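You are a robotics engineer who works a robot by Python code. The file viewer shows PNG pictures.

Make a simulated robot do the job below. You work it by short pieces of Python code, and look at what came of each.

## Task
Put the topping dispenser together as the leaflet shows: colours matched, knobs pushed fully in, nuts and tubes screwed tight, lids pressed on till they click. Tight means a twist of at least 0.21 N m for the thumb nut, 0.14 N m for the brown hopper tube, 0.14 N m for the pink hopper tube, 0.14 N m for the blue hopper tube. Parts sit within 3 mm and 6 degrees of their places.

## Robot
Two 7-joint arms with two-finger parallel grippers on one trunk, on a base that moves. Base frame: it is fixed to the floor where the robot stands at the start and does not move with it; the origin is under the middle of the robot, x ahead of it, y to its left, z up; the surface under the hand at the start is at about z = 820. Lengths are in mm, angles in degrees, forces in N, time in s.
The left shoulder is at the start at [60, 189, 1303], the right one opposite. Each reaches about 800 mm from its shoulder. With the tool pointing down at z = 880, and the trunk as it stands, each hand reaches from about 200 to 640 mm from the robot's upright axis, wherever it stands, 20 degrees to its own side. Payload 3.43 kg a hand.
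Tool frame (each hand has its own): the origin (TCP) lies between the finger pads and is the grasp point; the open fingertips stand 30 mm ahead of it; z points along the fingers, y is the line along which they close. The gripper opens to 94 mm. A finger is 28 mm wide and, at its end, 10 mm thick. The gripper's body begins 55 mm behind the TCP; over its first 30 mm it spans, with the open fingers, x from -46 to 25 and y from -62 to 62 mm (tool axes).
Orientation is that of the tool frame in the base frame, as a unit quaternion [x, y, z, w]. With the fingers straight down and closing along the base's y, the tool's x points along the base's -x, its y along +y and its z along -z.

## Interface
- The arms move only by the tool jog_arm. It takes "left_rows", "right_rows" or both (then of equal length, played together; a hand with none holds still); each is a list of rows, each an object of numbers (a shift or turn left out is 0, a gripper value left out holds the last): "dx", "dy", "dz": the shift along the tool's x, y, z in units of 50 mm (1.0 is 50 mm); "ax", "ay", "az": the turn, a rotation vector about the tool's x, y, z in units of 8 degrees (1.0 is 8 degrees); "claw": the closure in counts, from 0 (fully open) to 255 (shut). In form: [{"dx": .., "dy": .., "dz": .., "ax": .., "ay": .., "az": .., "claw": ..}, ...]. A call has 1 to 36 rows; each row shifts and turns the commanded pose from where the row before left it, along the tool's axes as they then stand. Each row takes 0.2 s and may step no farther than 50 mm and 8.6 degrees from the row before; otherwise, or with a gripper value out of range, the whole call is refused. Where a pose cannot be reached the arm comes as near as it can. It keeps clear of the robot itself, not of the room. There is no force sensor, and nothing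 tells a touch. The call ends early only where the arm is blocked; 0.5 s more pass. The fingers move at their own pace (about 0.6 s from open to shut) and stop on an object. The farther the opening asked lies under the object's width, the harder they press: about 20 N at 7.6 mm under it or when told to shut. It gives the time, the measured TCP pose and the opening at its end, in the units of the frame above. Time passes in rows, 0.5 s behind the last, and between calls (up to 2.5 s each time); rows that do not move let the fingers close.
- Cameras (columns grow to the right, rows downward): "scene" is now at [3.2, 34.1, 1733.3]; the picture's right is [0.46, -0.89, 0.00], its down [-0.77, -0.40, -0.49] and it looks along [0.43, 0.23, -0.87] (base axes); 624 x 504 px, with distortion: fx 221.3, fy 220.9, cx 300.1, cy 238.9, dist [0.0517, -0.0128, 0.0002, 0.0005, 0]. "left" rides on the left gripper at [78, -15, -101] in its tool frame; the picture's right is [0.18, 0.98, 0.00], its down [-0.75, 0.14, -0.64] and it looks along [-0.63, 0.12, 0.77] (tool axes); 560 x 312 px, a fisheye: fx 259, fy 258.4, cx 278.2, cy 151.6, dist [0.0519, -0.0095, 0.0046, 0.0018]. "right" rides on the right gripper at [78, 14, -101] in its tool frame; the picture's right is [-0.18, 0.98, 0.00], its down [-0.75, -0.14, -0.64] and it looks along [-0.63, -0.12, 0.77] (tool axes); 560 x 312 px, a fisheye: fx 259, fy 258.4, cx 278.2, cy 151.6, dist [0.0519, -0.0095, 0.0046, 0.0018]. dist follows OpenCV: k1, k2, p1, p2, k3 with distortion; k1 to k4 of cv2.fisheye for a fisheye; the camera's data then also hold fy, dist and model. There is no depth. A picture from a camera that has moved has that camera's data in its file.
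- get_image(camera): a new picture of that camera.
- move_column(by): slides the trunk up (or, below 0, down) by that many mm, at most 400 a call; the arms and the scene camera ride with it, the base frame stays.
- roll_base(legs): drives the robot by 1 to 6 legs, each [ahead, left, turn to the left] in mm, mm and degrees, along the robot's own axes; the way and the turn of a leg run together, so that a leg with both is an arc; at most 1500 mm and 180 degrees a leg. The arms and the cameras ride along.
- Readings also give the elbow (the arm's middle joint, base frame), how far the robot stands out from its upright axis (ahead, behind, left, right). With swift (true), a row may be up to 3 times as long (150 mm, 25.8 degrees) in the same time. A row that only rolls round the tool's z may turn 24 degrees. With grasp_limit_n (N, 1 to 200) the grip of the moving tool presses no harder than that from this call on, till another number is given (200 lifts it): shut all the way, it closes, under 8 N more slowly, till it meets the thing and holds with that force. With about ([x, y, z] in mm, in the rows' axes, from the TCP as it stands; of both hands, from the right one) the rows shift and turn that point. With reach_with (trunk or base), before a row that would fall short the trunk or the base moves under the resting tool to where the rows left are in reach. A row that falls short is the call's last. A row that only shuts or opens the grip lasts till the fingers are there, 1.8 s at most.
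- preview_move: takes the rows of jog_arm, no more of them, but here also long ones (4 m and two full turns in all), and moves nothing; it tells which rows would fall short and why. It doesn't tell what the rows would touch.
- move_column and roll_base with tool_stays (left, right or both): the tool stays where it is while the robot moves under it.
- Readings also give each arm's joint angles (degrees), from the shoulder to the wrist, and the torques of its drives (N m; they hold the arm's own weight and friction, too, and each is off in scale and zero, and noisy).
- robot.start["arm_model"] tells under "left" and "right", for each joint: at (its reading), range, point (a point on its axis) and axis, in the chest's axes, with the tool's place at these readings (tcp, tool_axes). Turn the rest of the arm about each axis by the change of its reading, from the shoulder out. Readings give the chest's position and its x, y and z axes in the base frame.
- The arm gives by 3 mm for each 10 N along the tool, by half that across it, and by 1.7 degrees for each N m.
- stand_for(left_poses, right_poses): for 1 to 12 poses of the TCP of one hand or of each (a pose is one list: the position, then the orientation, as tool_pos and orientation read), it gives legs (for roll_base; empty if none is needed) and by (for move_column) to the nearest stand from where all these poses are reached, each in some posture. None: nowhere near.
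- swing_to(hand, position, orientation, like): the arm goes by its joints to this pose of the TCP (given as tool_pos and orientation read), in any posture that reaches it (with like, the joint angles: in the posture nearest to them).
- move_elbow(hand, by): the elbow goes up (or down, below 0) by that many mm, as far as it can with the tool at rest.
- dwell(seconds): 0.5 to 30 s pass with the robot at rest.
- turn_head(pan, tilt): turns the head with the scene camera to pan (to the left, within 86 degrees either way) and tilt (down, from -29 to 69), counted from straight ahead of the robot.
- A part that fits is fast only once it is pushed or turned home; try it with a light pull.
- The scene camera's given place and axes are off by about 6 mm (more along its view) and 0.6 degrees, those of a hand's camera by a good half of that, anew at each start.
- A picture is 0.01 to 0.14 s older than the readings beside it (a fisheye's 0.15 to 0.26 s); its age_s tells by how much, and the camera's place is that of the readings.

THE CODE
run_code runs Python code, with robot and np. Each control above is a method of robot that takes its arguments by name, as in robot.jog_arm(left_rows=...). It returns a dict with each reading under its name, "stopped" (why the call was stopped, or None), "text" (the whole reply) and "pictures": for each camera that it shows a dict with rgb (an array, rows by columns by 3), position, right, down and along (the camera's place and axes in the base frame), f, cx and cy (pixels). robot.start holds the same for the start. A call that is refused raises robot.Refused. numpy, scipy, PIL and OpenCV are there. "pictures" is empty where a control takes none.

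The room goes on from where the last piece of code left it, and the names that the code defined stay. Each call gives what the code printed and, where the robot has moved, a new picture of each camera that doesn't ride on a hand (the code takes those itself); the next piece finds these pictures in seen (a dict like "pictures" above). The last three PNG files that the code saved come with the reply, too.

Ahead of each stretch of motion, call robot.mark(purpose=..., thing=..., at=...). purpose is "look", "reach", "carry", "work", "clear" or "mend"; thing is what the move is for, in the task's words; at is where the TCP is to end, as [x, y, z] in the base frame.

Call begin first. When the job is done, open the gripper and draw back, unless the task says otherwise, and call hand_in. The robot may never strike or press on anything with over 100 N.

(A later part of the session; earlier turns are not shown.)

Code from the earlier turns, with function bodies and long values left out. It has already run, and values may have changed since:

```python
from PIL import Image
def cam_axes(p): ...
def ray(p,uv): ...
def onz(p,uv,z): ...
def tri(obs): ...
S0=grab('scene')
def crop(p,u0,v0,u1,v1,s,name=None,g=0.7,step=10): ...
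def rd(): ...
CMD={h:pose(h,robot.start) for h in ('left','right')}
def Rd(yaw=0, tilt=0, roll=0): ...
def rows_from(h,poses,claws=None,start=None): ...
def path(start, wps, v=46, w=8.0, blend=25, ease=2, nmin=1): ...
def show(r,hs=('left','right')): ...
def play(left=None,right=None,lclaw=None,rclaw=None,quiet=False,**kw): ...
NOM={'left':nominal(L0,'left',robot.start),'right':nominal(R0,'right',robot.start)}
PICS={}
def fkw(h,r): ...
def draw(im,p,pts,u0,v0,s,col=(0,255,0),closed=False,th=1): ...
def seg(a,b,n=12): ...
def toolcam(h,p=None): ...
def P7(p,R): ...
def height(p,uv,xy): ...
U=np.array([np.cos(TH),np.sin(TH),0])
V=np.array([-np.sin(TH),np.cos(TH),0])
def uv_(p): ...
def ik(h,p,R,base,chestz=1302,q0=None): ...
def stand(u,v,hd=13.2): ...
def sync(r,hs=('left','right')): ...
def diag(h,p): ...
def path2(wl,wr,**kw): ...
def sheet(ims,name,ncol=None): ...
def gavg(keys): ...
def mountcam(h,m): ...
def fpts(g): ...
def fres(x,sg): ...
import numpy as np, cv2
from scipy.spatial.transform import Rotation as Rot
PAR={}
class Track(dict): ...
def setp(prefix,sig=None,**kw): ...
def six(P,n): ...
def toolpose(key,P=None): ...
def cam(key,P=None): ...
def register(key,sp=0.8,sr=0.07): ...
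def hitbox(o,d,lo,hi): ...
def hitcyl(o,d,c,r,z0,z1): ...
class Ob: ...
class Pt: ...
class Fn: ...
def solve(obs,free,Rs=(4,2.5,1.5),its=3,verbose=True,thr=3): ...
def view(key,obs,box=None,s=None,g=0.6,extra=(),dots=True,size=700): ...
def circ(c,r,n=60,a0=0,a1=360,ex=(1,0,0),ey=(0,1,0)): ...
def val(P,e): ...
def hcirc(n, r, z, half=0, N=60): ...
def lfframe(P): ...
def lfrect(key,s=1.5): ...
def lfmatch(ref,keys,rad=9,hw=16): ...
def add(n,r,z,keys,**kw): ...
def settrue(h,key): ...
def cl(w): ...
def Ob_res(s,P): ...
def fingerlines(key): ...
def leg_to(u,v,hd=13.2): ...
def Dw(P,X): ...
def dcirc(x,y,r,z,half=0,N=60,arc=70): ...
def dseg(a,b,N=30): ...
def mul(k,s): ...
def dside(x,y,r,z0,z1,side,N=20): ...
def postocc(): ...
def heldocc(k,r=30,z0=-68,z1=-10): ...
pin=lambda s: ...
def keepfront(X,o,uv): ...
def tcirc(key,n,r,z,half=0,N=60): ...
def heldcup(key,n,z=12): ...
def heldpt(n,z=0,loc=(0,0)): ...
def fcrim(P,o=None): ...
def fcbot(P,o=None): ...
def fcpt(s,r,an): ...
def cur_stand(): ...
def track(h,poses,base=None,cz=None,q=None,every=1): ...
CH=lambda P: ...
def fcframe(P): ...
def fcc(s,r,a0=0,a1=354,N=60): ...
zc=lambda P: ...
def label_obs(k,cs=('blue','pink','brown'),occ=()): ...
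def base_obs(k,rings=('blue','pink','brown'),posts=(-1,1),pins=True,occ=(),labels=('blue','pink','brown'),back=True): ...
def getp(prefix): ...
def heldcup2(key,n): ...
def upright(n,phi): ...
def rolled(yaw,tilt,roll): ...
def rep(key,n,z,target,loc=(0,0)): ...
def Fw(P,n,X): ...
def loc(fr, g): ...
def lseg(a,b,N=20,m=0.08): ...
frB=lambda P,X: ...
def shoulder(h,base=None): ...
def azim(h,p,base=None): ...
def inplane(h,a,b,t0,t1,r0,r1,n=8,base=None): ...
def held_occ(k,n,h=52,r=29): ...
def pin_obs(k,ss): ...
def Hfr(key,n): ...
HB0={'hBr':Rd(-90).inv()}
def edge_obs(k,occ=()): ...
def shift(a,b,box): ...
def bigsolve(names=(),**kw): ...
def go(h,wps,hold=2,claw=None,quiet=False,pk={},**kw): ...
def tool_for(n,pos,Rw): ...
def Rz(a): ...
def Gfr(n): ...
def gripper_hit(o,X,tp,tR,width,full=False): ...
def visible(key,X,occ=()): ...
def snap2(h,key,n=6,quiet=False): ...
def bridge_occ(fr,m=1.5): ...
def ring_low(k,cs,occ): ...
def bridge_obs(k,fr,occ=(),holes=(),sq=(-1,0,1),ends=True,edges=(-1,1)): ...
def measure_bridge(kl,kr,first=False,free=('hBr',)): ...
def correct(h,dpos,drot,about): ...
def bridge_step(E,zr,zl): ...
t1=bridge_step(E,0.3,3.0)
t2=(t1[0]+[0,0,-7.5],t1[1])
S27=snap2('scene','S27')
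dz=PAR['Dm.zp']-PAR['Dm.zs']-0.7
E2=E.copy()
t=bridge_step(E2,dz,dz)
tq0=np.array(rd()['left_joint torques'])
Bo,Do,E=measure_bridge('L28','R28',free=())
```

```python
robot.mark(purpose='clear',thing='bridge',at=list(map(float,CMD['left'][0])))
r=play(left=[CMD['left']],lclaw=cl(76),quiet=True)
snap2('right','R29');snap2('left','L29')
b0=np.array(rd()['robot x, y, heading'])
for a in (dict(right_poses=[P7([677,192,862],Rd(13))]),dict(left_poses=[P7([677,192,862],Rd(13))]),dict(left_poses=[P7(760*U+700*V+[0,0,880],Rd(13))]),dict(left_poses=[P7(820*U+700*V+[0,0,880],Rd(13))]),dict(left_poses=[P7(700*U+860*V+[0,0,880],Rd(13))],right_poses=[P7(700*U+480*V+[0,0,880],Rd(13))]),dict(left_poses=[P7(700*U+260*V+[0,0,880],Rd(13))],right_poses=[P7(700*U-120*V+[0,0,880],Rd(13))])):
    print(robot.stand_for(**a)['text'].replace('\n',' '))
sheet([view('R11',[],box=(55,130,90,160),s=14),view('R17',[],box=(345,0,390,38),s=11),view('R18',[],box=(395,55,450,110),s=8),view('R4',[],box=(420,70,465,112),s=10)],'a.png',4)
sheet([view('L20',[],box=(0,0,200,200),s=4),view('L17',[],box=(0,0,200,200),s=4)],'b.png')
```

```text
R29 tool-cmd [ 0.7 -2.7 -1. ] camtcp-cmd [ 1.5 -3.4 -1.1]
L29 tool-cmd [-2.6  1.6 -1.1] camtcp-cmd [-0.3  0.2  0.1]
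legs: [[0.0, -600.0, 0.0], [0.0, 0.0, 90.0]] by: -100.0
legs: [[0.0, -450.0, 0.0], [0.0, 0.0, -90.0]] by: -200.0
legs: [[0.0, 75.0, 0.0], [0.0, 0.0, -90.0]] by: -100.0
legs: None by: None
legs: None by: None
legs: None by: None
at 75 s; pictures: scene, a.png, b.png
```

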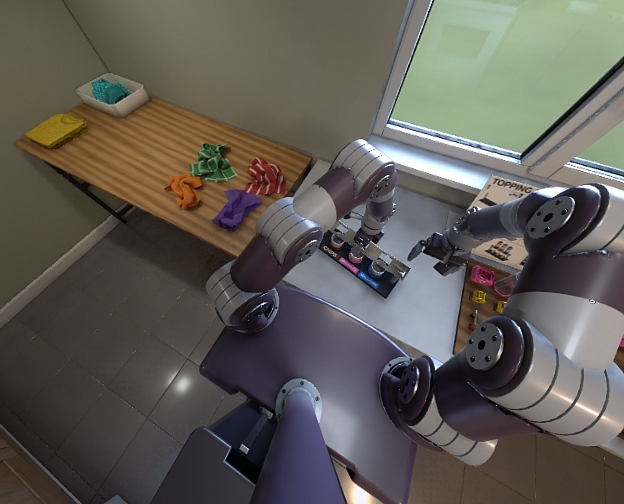

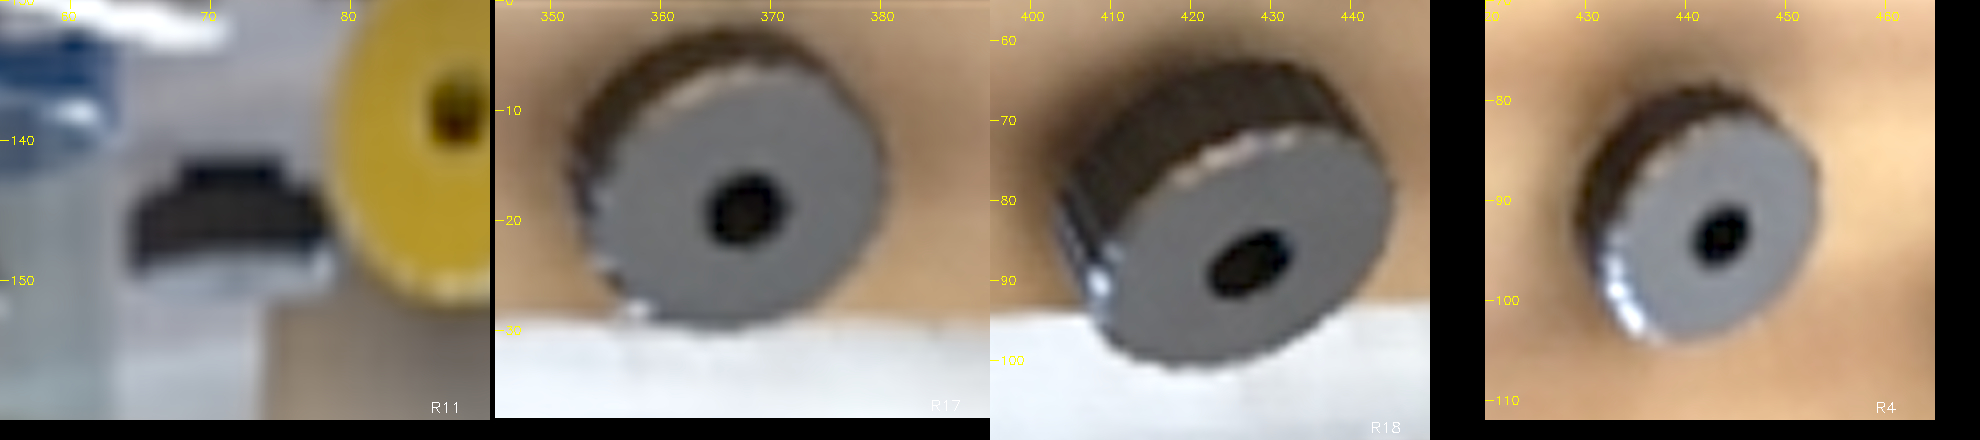

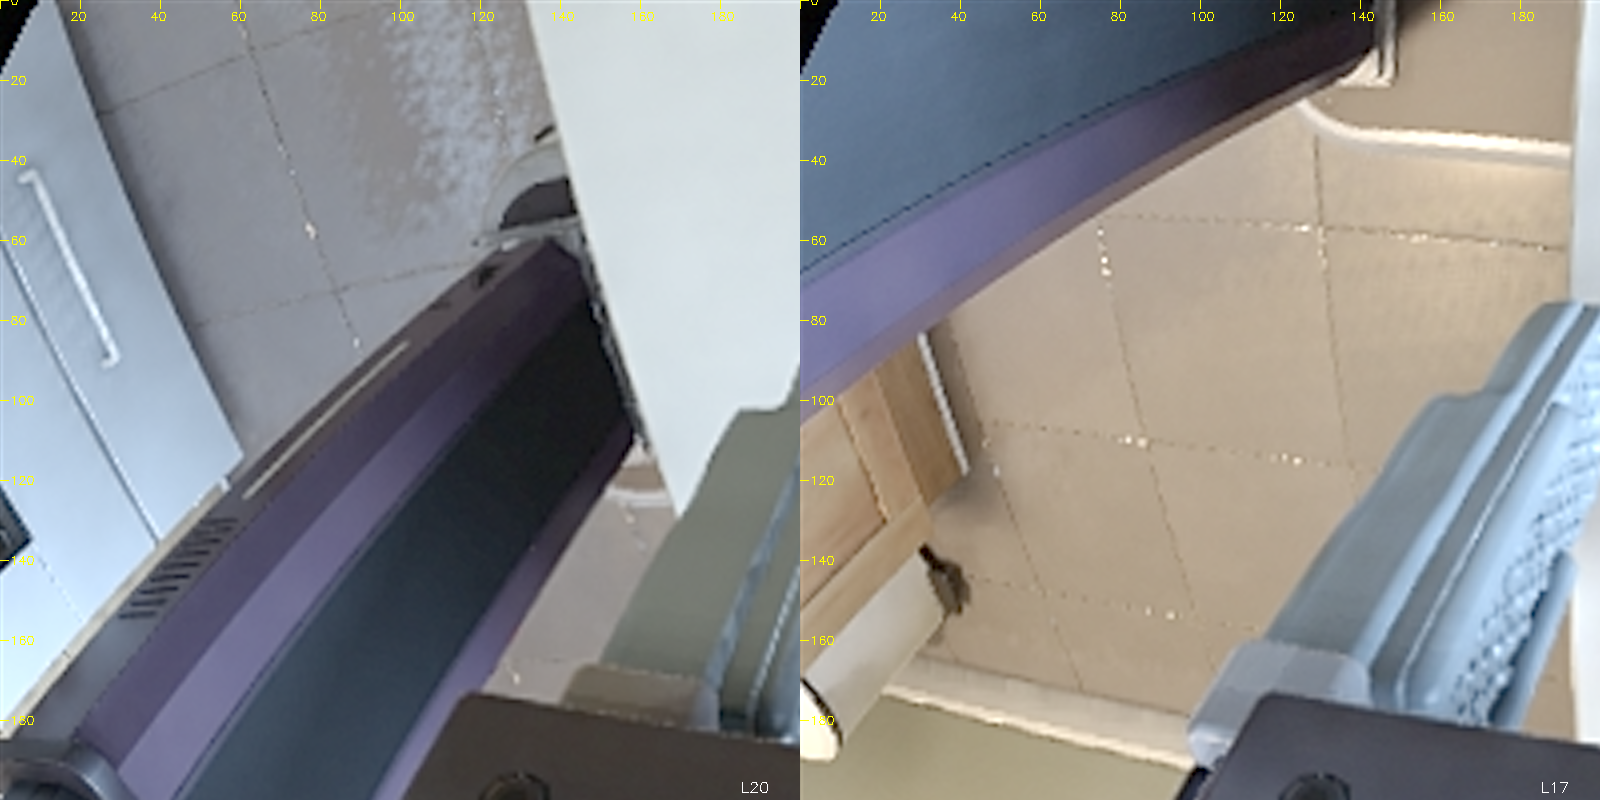

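```python
Sx=snap2('scene','S29')
sheet([crop(Sx,480,370,624,480,6,g=0.45),crop(PICS['S3'],120,190,280,310,5.5,g=0.45)],'a.png')
sheet([crop(S0,290,270,410,340,8,g=0.45),crop(PICS['S4'],330,300,450,370,8,g=0.45)],'b.png')
c=cam('L17'); b=np.array([37.9,80.9])
for uv in ((125,26),(135,34),(160,37),(192,39)):
    print(uv,[np.round([(onz(c,uv,z)[:2]-b)@U[:2],(onz(c,uv,z)[:2]-b)@V[:2]]) for z in (0,100,200,300)])
```

```text
(125, 26) [array([-321., -228.]), array([-263., -200.]), array([-204., -172.]), array([-145., -144.])]
(135, 34) [array([-273., -263.]), array([-219., -232.]), array([-165., -200.]), array([-110., -169.])]
(160, 37) [array([-152., -270.]), array([-109., -238.]), array([ -66., -206.]), array([ -24., -174.])]
(192, 39) [array([  -6., -266.]), array([  23., -235.]), array([  52., -203.]), array([  81., -171.])]
at 75 s; pictures: a.png, b.png
```

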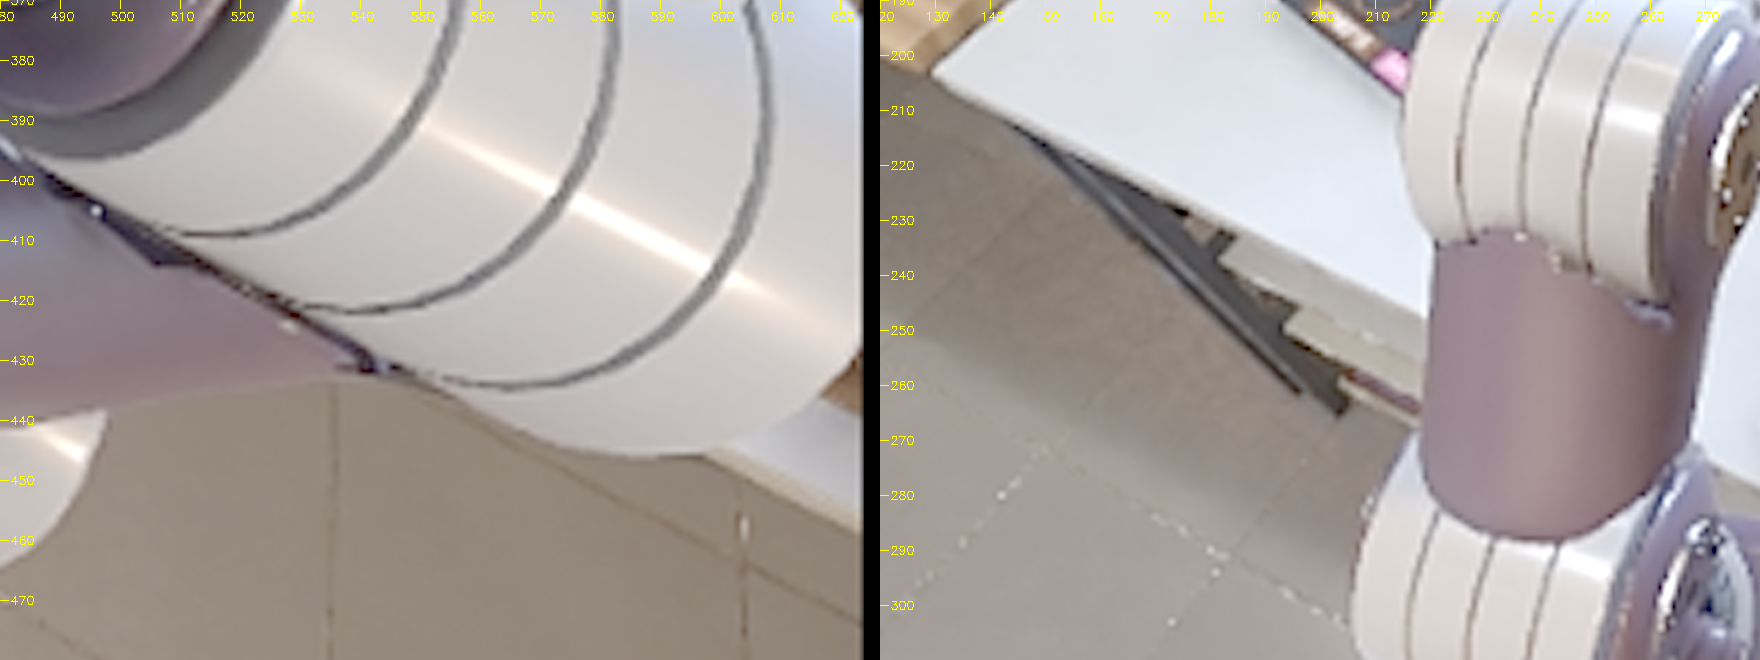

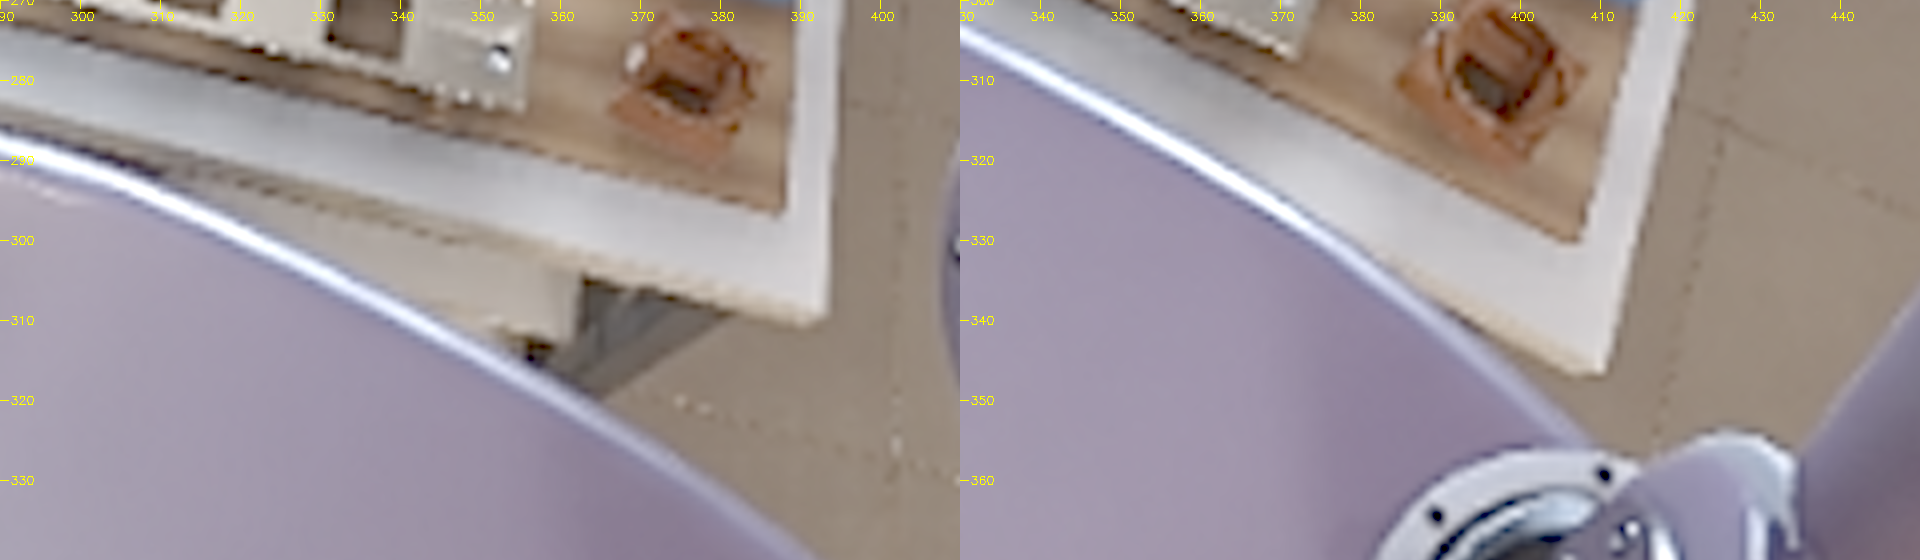

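```python
c=PICS['S3']
f=onz(c,(203,265.5),0); print('foot',uv_(f),'other foot',uv_(onz(c,(196,261.5),0)),'corner',uv_(onz(c,(130,203),820)))
for uv in ((182,237),(193,251),(203,259)):
    v=ray(c,uv)[0];o=np.array(c['position'])
    for vv in (980,940):
        t=(vv-o@V)/(v@V); X=o+t*v; print(uv,vv,uv_(X),round(X[2]))
c=S0
for uv in ((361,313),(363,321),(381,310)):
    v=ray(c,uv)[0];o=np.array(c['position'])
    for vv in (-250,-210,-170):
        t=(vv-o@V)/(v@V); X=o+t*v; print(uv,vv,uv_(X),round(X[2]))
print(uv_(onz(S0,(393,310),820)))
for hd,h in ((13.2+20,'right'),(13.2+15,'right')):
  for cz in (1251,1200):
    print(hd,cz,ik(h,[677,192,868],Rd(13),stand(57,200,hd),cz))
```

```text
foot [ 316. 1055.] other foot [ 318. 1128.] corner [ 289. 1073.]
(182, 237) 980 [328. 980.] 507
(182, 237) 940 [316. 940.] 557
(193, 251) 980 [317. 980.] 334
(193, 251) 940 [306. 940.] 391
(203, 259) 980 [329. 980.] 179
(203, 259) 940 [317. 940.] 243
(361, 313) -250 [ 356. -250.] 372
(361, 313) -210 [ 307. -210.] 564
(361, 313) -170 [ 258. -170.] 757
(363, 321) -250 [ 298. -250.] 445
(363, 321) -210 [ 257. -210.] 627
(363, 321) -170 [ 216. -170.] 810
(381, 310) -250 [ 292. -250.] 757
(381, 310) -210 [ 252. -210.] 896
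(381, 310) -170 [ 212. -170.] 1034
[ 286. -277.]
33.2 1251 (array([21., 81.,  7., 49., -0., 43., -1.]), 0.0)
33.2 1200 (array([21., 71.,  9., 55., -0., 44., -1.]), 0.0)
28.2 1251 (array([15., 86.,  4., 43., -0., 47.,  0.]), 0.0)
28.2 1200 (array([15., 76.,  6., 50., -0., 48.,  0.]), 0.0)
at 75 s; pictures: none, as the robot has not moved
```

```python
def boxlines(lo,hi,T):
    out=[]
    for ax in range(3):
        o=[a for a in range(3) if a!=ax]
        for i in (0,1):
            for j in (0,1):
                a=np.zeros(3);b=np.zeros(3); a[ax]=lo[ax];b[ax]=hi[ax]; a[o[0]]=b[o[0]]=(lo,hi)[i][o[0]]; a[o[1]]=b[o[1]]=(lo,hi)[j][o[1]]; out.append(T(seg(a,b,6)))
    return out
def grip_lines(key):
    tp,tR=toolpose(key); h=PICS[key]['hand']; T=lambda X:tp+tR.apply(X); c=cam(key); M=cam_axes(c)
    return boxlines((-25,-50,-70),(25,50,-55),T)+boxlines((-46,-25,-120),(-25,25,-60),T)+boxlines((-14,-14,-25),(14,14,2),lambda X:c['position']+X@M)
sheet([view('L13',[],box=(0,0,170,215),s=4.5,extra=grip_lines('R13')),view('L10',[],box=(0,20,170,170),s=5,extra=grip_lines('R10'))],'a.png')
sheet([view('R28',[],box=(420,0,560,200),s=4.5,extra=grip_lines('L28'))],'b.png')
```

```text
at 75 s; pictures: a.png, b.png
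```

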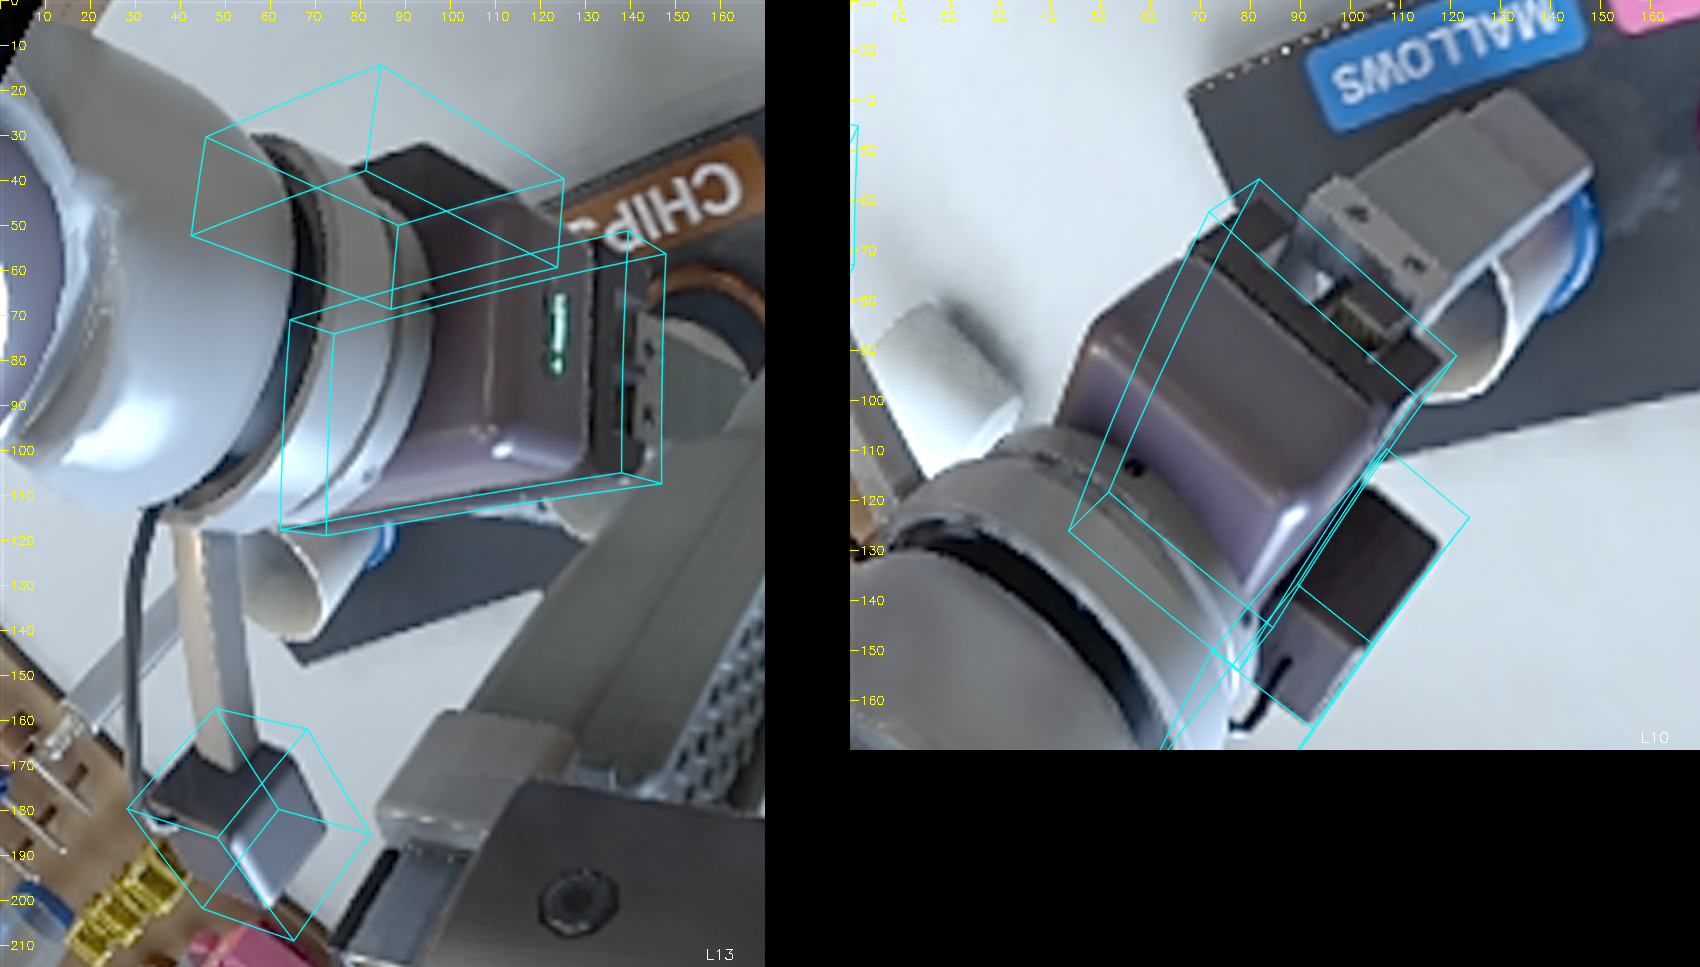

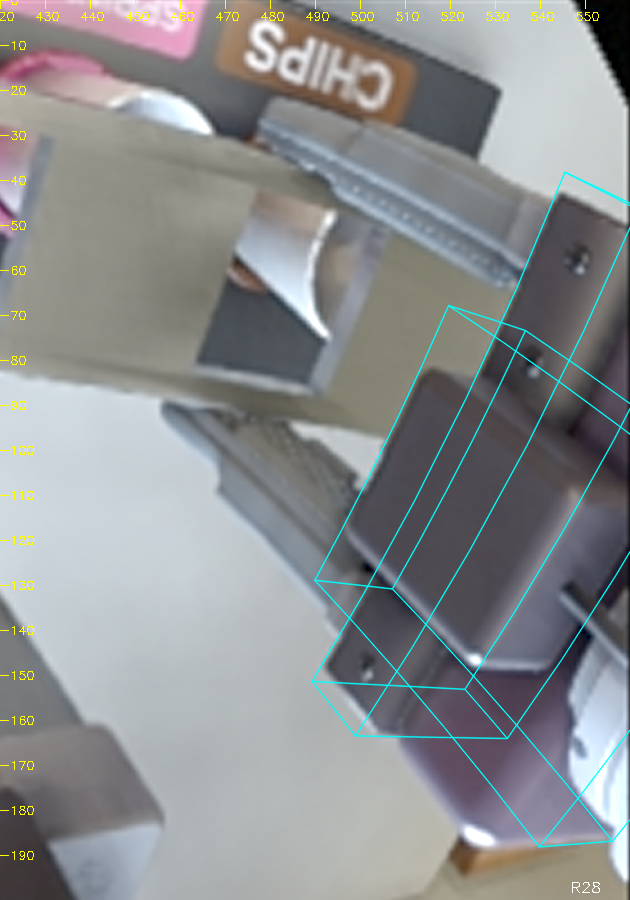

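```python
setp('tpink',x=(585,10),y=(278,10),z=(941,10))
print(tri([(cam('R0'),(456.5,120)),(cam('R6'),(428,175))]))
TP=[Ob(k,hcirc('tpink','tube.r','tpink.z',hf),'tpink',pol=(1,1,1)) for k,hf in (('R0',0),('R3',0),('R2',0),('L6',0),('R17',-1))]
for o in TP: o.bias='bias.tube'
c=onz(cam('R0'),(456.3,119.5),941); PAR['tpink.x'],PAR['tpink.y']=c[:2]
solve(TP,['tpink'],Rs=(3,2,1.5))
def gpts(h,width):
    P=[]
    def box(lo,hi,st=5):
        g=np.stack(np.meshgrid(*[np.linspace(a,b,max(2,int((b-a)/st)+1)) for a,b in zip(lo,hi)],indexing='ij'),-1).reshape(-1,3)
        return g[(np.isclose(g,lo)|np.isclose(g,hi)).any(1)]
    g=width/2
    P+=[box((-25,-49,-115),(25,49,-55)),box((-46,-16,-105),(-25,16,-60)),box((-42,-42,-200),(42,42,-115),8)]
    for s in(-1,1):
        for y0,y1,z0,z1,w in ((g,g+10,4,30,14),(g,g+17,-45,4,14),(g,g+17,-58,-43,17)):
            ys=sorted((s*y0,s*y1)); P.append(box((-w,ys[0],z0),(w,ys[1],z1),4))
    t,R=NOM[h]; P.append(t+six(PAR,'m'+h)[:3]+R.apply(box((-12,-12,-24),(12,12,1))))
    P.append(np.linspace(t+[0,0,-15],[40,0,-135],12))
    return np.vstack(P)
def clear(h,p,R,width,cyls):
    X=p+R.apply(gpts(h,width)); out={}
    for n,(c,r,z1) in cyls.items():
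        dr=np.linalg.norm(X[:,:2]-np.array(c),axis=1)-r; dz=X[:,2]-z1
        d=np.where((dr>0)&(dz>0),np.hypot(dr,dz),np.maximum(dr,dz)); out[n]=round(float(d.min()),1)
    return out
xy=lambda n:np.array([PAR[n+'.x'],PAR[n+'.y']])
CY={n:(xy(n),30,941) for n in('tblue','tbrown','tpink')}; CY['lbrown']=(xy('lbrown'),31,843)
for yaw in range(-120,150,15):
    print(yaw,clear('left',np.r_[xy('nut1'),866],Rd(yaw),46,CY))
for yaw in range(-25,45,10):
    R=Rd(13.2,5)*Rot.from_euler('z',13.2-yaw,degrees=True); print(yaw,clear('right',np.r_[xy('nut2'),841]-25*R.apply([0,0,1]),R,46,CY))
for cz in (1251,1230,1210,1190):
    print(cz,ik('right',np.r_[xy('nut2'),866]-2*U,Rd(13.2,5),stand(68,221),cz),ik('left',np.r_[xy('nut1'),866],Rd(13.2,0),stand(68,20),cz),ik('left',np.r_[xy('nut1'),1000],Rd(13.2,0),stand(68,20),cz))
sheet([view(k,TP,size=400) for k in ('R0','R3','L6','R17')],'a.png')
```

```text
(array([595.89458006, 297.66629833, 909.15097133]), [array([-3.4, -8.9]), array([-0.3,  9. ])])
tpink x=589.25(0.35) y=282.56(0.22) z=940.20(0.43)
-120 {'tblue': 7.6, 'tbrown': 14.5, 'tpink': 69.5, 'lbrown': 17.4}
-105 {'tblue': 10.6, 'tbrown': 14.5, 'tpink': 59.6, 'lbrown': 25.4}
-90 {'tblue': 13.5, 'tbrown': 14.5, 'tpink': 58.9, 'lbrown': 31.8}
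-75 {'tblue': 10.2, 'tbrown': 14.5, 'tpink': 62.7, 'lbrown': 29.8}
-60 {'tblue': 7.7, 'tbrown': 18.4, 'tpink': 77.8, 'lbrown': 23.1}
-45 {'tblue': 13.9, 'tbrown': 8.1, 'tpink': 98.3, 'lbrown': 15.2}
-30 {'tblue': 14.5, 'tbrown': -0.2, 'tpink': 95.8, 'lbrown': 9.7}
-15 {'tblue': 14.5, 'tbrown': 1.0, 'tpink': 95.4, 'lbrown': 8.3}
0 {'tblue': 14.5, 'tbrown': 4.9, 'tpink': 100.1, 'lbrown': 10.7}
15 {'tblue': 14.5, 'tbrown': 3.2, 'tpink': 98.5, 'lbrown': 10.0}
30 {'tblue': 23.7, 'tbrown': -1.0, 'tpink': 95.0, 'lbrown': 8.2}
45 {'tblue': 13.3, 'tbrown': 4.0, 'tpink': 96.7, 'lbrown': 11.0}
60 {'tblue': 7.6, 'tbrown': 8.5, 'tpink': 100.0, 'lbrown': 17.4}
75 {'tblue': 10.6, 'tbrown': 5.3, 'tpink': 101.2, 'lbrown': 25.4}
90 {'tblue': 13.5, 'tbrown': 7.9, 'tpink': 103.1, 'lbrown': 31.8}
105 {'tblue': 10.2, 'tbrown': 6.2, 'tpink': 102.1, 'lbrown': 29.8}
120 {'tblue': 7.7, 'tbrown': 6.4, 'tpink': 101.5, 'lbrown': 23.1}
135 {'tblue': 13.9, 'tbrown': 8.1, 'tpink': 99.3, 'lbrown': 15.2}
-25 {'tblue': 91.9, 'tbrown': 3.9, 'tpink': 14.3, 'lbrown': 104.2}
-15 {'tblue': 90.9, 'tbrown': 8.2, 'tpink': 19.4, 'lbrown': 103.6}
-5 {'tblue': 85.0, 'tbrown': 10.6, 'tpink': 31.2, 'lbrown': 102.3}
5 {'tblue': 69.5, 'tbrown': 10.4, 'tpink': 37.9, 'lbrown': 102.6}
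15 {'tblue': 56.6, 'tbrown': 9.6, 'tpink': 36.8, 'lbrown': 104.6}
25 {'tblue': 48.6, 'tbrown': 6.2, 'tpink': 38.7, 'lbrown': 108.1}
35 {'tblue': 47.1, 'tbrown': 0.9, 'tpink': 42.2, 'lbrown': 112.9}
1251 (array([-0., 95., -3., 33., -0., 50.,  0.]), 0.0) (array([-27.,  89.,   2.,  40.,   0.,  50.,  27.]), 0.0) (array([-27.,  67.,   4.,  56.,   0.,  54.,  27.]), 0.0)
1230 (array([-0., 89., -0., 37., -0., 49.,  0.]), 0.0) (array([-27.,  84.,   3.,  43.,   0.,  49.,  27.]), 0.0) (array([-27.,  71., -12.,  67.,   0.,  54.,  27.]), 1.4)
1210 (array([-0., 84.,  2., 41., -0., 48.,  0.]), 0.0) (array([-27.,  80.,   5.,  46.,   0.,  50.,  27.]), 0.0) (array([-27.,  68., -12.,  69.,   0.,  54.,  27.]), 4.5)
1190 (array([-0., 80.,  3., 43., -0., 49.,  0.]), 0.0) (array([-27.,  76.,   5.,  48.,   0.,  50.,  27.]), 0.0) (array([-27.,  65., -12.,  71.,   0.,  54.,  27.]), 8.0)
at 75 s; pictures: a.png
```

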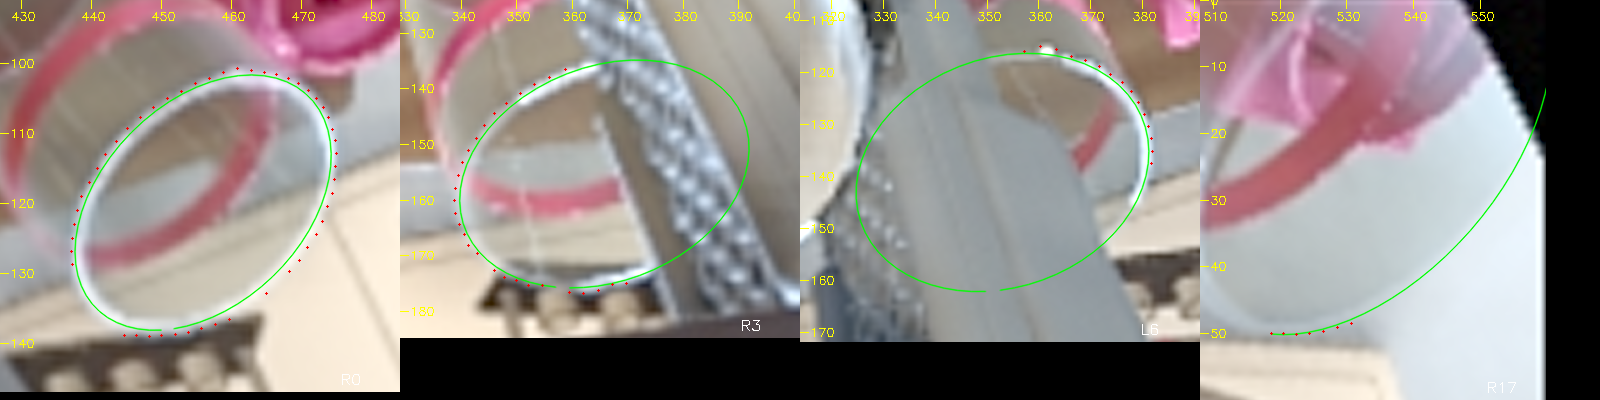

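```python
def rollto(u,v,hd=13.2,rest=True):
    r=robot.roll_base(legs=[leg_to(u,v,hd)])
    if r['stopped']: print('ROLL STOPPED',r['text'])
    if rest: r=robot.dwell(seconds=0.5)
    sync(r); show(r); leg_to(u,v); return r
def both(wl,wr,hold=0,lclaw=None,rclaw=None,mark=None,run=True,pk={},**kw):
    pl,pr=path2(wl,wr,**kw); pl=pl+[pl[-1]]*hold; pr=pr+[pr[-1]]*hold
    r=robot.preview_move(left_rows=rows_from('left',pl[:36]),right_rows=rows_from('right',pr[:36])); print(len(pl),r['text'])
    if 'every row' in r['text'] and run:
        if mark: robot.mark(purpose=mark[0],thing=mark[1],at=[float(x) for x in mark[2]])
        r=play(left=pl,right=pr,lclaw=lclaw,rclaw=rclaw,**pk); return not r['stopped']
    return False
CMD['left']=(CMD['left'][0],CMD['left'][1])
sh=-11*U+651*V
n1=np.r_[xy('nut1'),990.]; 
p0,R0_=CMD['left']; wait=690*U-230*V+[0,0,1005]
ok=both([(p0+[0,0,60],R0_),(n1+sh,Rd(-90))],[(wait+sh,Rd(azim('right',wait+sh),10))],lclaw=[None]*4+[cl(48)],rclaw=cl(48),mark=('reach','thumb nuts',n1),blend=20)
if ok:
    snap2('left','L30')
    rollto(68,20)
    snap2('left','L31');snap2('right','R31')
    ex=[circ(np.r_[xy(n),PAR['nut.z']],PAR['nut.r']) for n in('nut1','nut2')]
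    sheet([view('L31',[],box=(0,0,560,200),s=3,extra=ex),view('R31',[],box=(0,0,560,200),s=3,extra=ex)],'a.png',1)
```

```text
7 every row is in reach
t 77.6 stopped None base [-101.9, 663.3, 13.1] chest [-95.2, 663.6, 1250.9]
left [445.4 735.2 990.1] err [-1.9  0.4  0.1] rot [-0.16 -0.   -0.  ] w 47.8 q [-26.5, 67.4, 0.8, 60.4, 0.2, 51.2, -77.0] tq [0.05, -16.6, -10.08, -5.09, 0.01, -0.09, 0.08]
right [ 564.9  562.6 1004.6] err [-0.  -2.3 -0.4] rot [-0.    0.45  0.08] w 48.3 q [5.9, 56.4, 17.9, 53.8, 0.1, 42.0, -0.3] tq [-2.5, -12.22, -9.91, -7.43, 0.22, 0.03, 0.02]
L30 tool-cmd [-1.9  0.4  0.1] camtcp-cmd [-0.4 -1.8  0.2]
at [ 55. 668.] heading 13.19
t 81.9 stopped None base [61.1, 37.8, 13.2] chest [65.0, 38.2, 1252.0]
left [605.8 111.  990.6] err [0. 0. 0.] rot [0. 0. 0.] w 47.8 q [-26.5, 67.4, 0.8, 60.3, 0.2, 51.2, -77.0] tq [-0.01, -16.56, -10.23, -5.03, 0.03, -0.09, 0.07]
right [ 725.5  -59.7 1005. ] err [0. 0. 0.] rot [0. 0. 0.] w 48.3 q [5.9, 56.4, 17.9, 53.8, 0.1, 42.0, -0.3] tq [-2.18, -11.95, -9.72, -7.15, 0.2, -0.03, 0.04]
at [69. 23.] heading 13.21
L31 tool-cmd [0. 0. 0.] camtcp-cmd [ 1.2 -1.5  0.7]
R31 tool-cmd [0. 0. 0.] camtcp-cmd [ 0.   0.4 -0.6]
at 82 s; pictures: scene, a.png
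```

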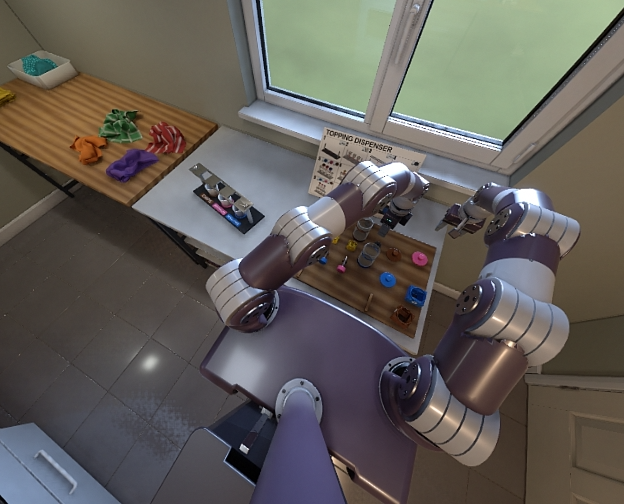

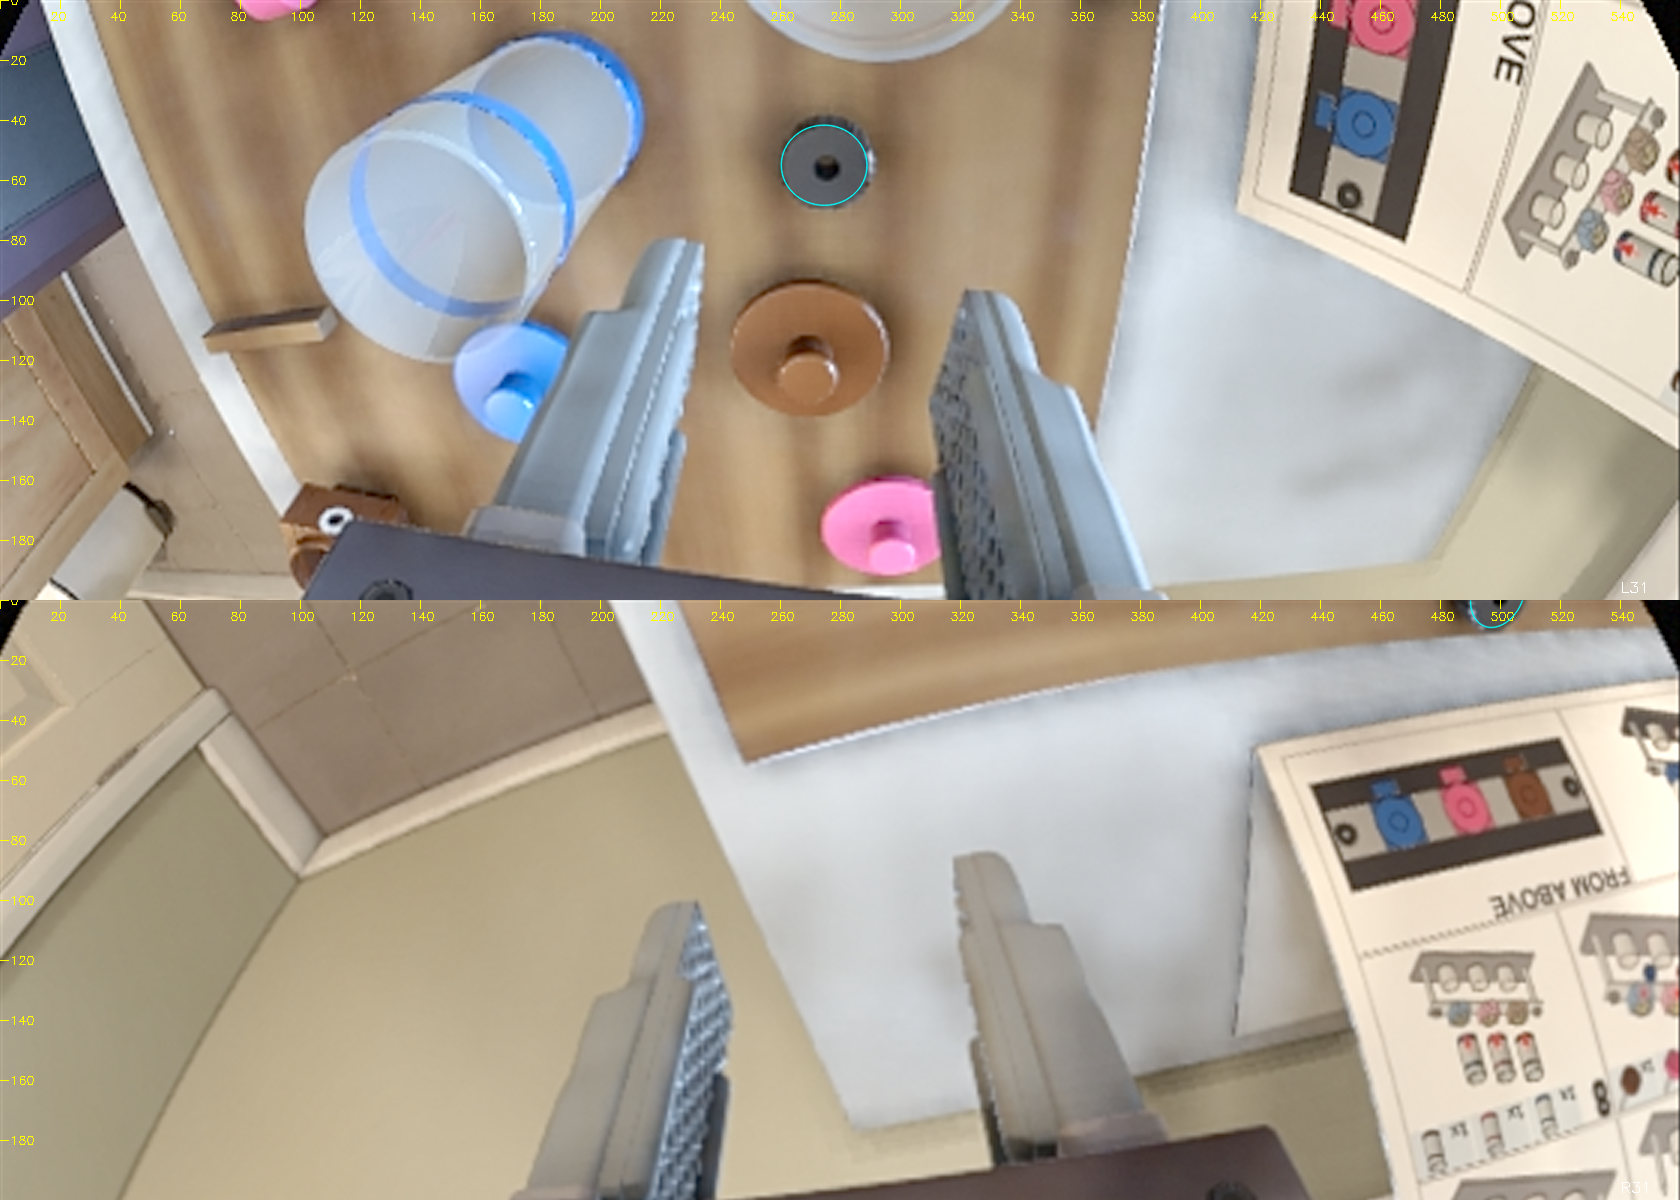

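```python
def nut_obs(k,n):
    return [Ob(k,hcirc(n,'nut.r','nut.z',-1),n,pol=(-1,-0.6,0)),Ob(k,hcirc(n,'nut.rh','nut.z',N=24),n,pol=(-1,-1,-1),R=2),Ob(k,hcirc(n,'nut.r','nut.zl',1),n,pol=(-1,-0.6,0))]
setp('nut',zl=(836,2))
O31=nut_obs('L31','nut1')+[Ob('L31',hcirc('lbrown','lid.r','lid.z',-1),'lbrown',pol=(0,-1,-1)),Ob('L31',hcirc('lpink','lid.r','lid.z',-1),'lpink',pol=(1,0,1)),Ob('L31',hcirc('tblue','tube.r','tube.z',-1),'tblue',pol=(1,1,1)),Ob('L31',hcirc('tbrown','tube.r','tube.z',-1),'tbrown',pol=(1,1,1))]
for o in O31[-2:]: o.bias='bias.tube'
solve(O31,['L31','nut.zl'],Rs=(3,2,1.5)); solve(O31[:3],['nut1'],Rs=(2,1.5))
settrue('left','L31')
g=np.r_[xy('nut1'),PAR['nut.z']+20.5]
robot.mark(purpose='reach',thing='thumb nut',at=list(map(float,g)))
r=go('left',[(np.r_[g[:2],965],Rd(-90)),(g,Rd(-90))],v=32,blend=12)
snap2('left','L32'); O32=nut_obs('L32','nut1')+[Ob('L32',hcirc('lbrown','lid.r','lid.z',-1),'lbrown',pol=(0,-1,-1))]; solve(O32,['L32'],Rs=(4,3,2))
tp,tR=toolpose('L32'); print('nut in tool',tR.inv().apply(np.r_[xy('nut1'),PAR['nut.z']]-tp))
sheet([view('L32',O32,box=(200,50,360,200),s=5)],'a.png')
```

```text
L31 x=-0.39(0.18) y=0.54(0.18) z=-0.55(0.20) a=0.01(0.05) b=0.03(0.06) c=0.03(0.05)
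nut.zl =832.06(0.82)
nut1 x=606.98(0.17) y=103.33(0.14)
settrue left [ 0.23 -0.2  -0.2 ] [ 0.03  0.01 -0.06]
t 83.8 stopped None base [61.1, 37.8, 13.2] chest [65.0, 38.1, 1252.0]
left [605.5 104.1 867. ] err [-1.5  0.8  0.3] rot [-0.16 -0.   -0.  ] w 47.8 q [-27.3, 87.7, 0.2, 44.0, 0.2, 47.8, -76.3] tq [0.13, -16.66, -9.88, -4.95, 0.02, -0.17, 0.05]
L32 tool-cmd [-1.5  0.8  0.3] camtcp-cmd [ 0.7 -0.9 -0.4]
L32 x=-0.15(0.21) y=-0.06(0.49) z=-0.25(0.63) a=-0.00(0.07) b=-0.00(0.07) c=-0.00(0.07)
nut in tool [ 0.2013776   0.55908755 20.21180315]
at 84 s; pictures: scene, a.png
```

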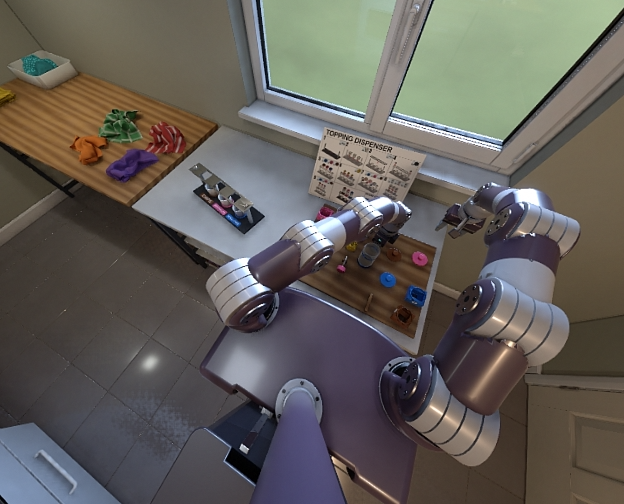

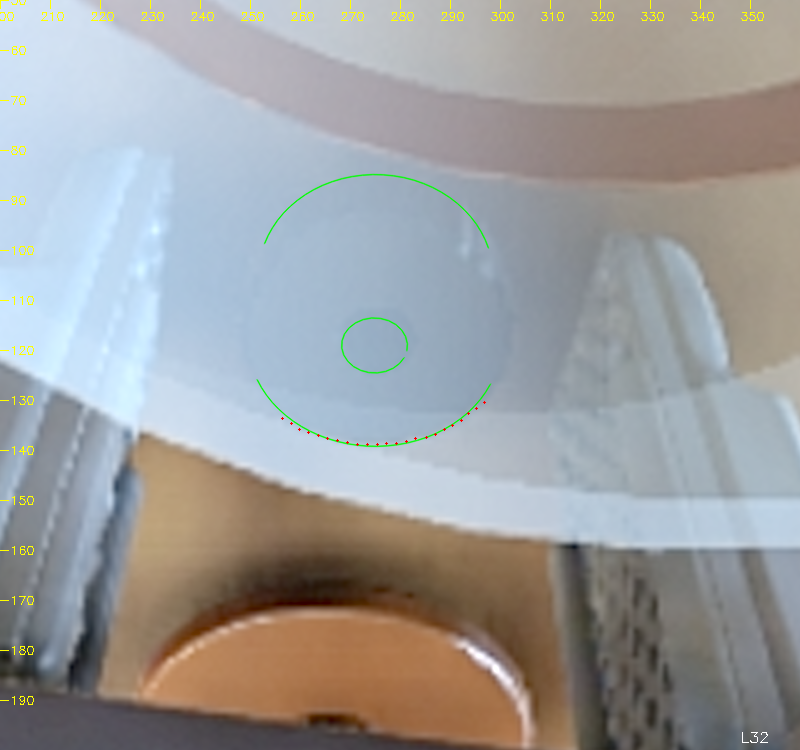

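```python
r=play(left=[CMD['left']],lclaw=255)
pinL=Dw(PAR,[0,PAR['Dm.py'],0]); pinR=Dw(PAR,[0,-PAR['Dm.py'],0])
DU,DV=57,671; BD=stand(DU,DV)
azL=azim('left',pinL,BD); azR=azim('right',pinR,BD); print(azL,azR)
sh=(69-DU)*U+(23-DV)*V
p0=CMD['left'][0]; tl=pinL+[0,0,1012]+sh; yL=azL+163
wl=[(np.r_[p0[:2],1000],Rd(-90))]+[(np.r_[p0[:2],1000]*(1-s)+tl*s,Rd(-90+(yL+90)*s)) for s in (1/3,2/3,1)]
Rn=Rd(13.2,9)*Rot.from_euler('z',10,degrees=True); pre2=np.r_[xy('nut2'),986]+4*U
pl=path(CMD['left'],wl,v=40,w=19,blend=15); pr=path(CMD['right'],[(pre2-198*V+U,Rn)],nmin=8); pr=[CMD['right']]*(len(pl)-len(pr))+pr
r=robot.preview_move(left_rows=rows_from('left',pl),right_rows=rows_from('right',pr)); print(len(pl),r['text'])
if 'every row' in r['text'] and rd()['left_gripper_width']>20:
    robot.mark(purpose='carry',thing='thumb nut',at=list(map(float,pinL+[0,0,1012])))
    r=play(left=pl,right=pr,swift=True)
    if r['left_gripper_width']>20 and not r['stopped']:
        robot.mark(purpose='reach',thing='second thumb nut',at=list(map(float,pre2)))
        rollto(69,221)
        snap2('left','L33');snap2('right','R33')
        sheet([view('L33',[],box=(0,0,560,200),s=3),view('R33',[],box=(0,0,560,200),s=3,extra=ex[1:])],'a.png',1)
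```

```text
t 84.8 stopped None base [61.1, 37.8, 13.2] chest [65.1, 38.1, 1252.0]
left [605.6 103.9 867.2] err [-1.4  0.6  0.5] rot [-0.    0.16 -0.32] w 28.9 q [-27.3, 88.0, 0.0, 43.6, 0.1, 48.3, -76.2] tq [-0.1, -17.18, -9.96, -4.73, 0.01, -0.09, 0.1]
9.239018824302532 17.444710778284065
20 every row is in reach
t 90.2 stopped None base [61.1, 37.8, 13.2] chest [64.6, 38.9, 1250.7]
left [ 505.6  306.4 1011.4] err [-0.8  0.8 -0.6] rot [-0.   -0.   -0.26] w 28.5 q [-4.0, 40.3, 17.5, 89.5, 0.0, 32.5, 162.8] tq [-0.13, -13.3, -8.99, -4.02, 0.06, -0.07, 0.05]
right [ 7.256e+02 -5.000e-01  9.852e+02] err [-1.5 -0.9 -0.8] rot [-0.22 -0.38  0.34] w 48.3 q [0.1, 63.0, 15.2, 48.1, -0.4, 44.4, 9.9] tq [-1.81, -12.33, -10.14, -7.53, 0.25, -0.04, -0.01]
at [69. 23.] heading 13.22
t 92.8 stopped None base [14.5, 236.1, 13.3] chest [18.0, 235.7, 1249.8]
left [ 458.7  501.8 1011.5] err [0. 0. 0.] rot [0. 0. 0.] w 28.5 q [-4.0, 40.3, 17.5, 89.4, 0.1, 32.6, 162.7] tq [0.12, -13.17, -8.98, -4.02, 0.07, -0.11, 0.03]
right [680.1 196.2 985. ] err [0. 0. 0.] rot [0. 0. 0.] w 48.3 q [0.1, 63.0, 15.2, 48.1, -0.4, 44.3, 10.4] tq [-1.76, -12.42, -9.97, -7.18, 0.25, 0.0, 0.04]
at [ 69. 226.] heading 13.29
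L33 tool-cmd [0. 0. 0.] camtcp-cmd [0.3 0.9 0.7]
R33 tool-cmd [0. 0. 0.] camtcp-cmd [ 0.8 -0.6  0.9]
at 93 s; pictures: scene, a.png
```

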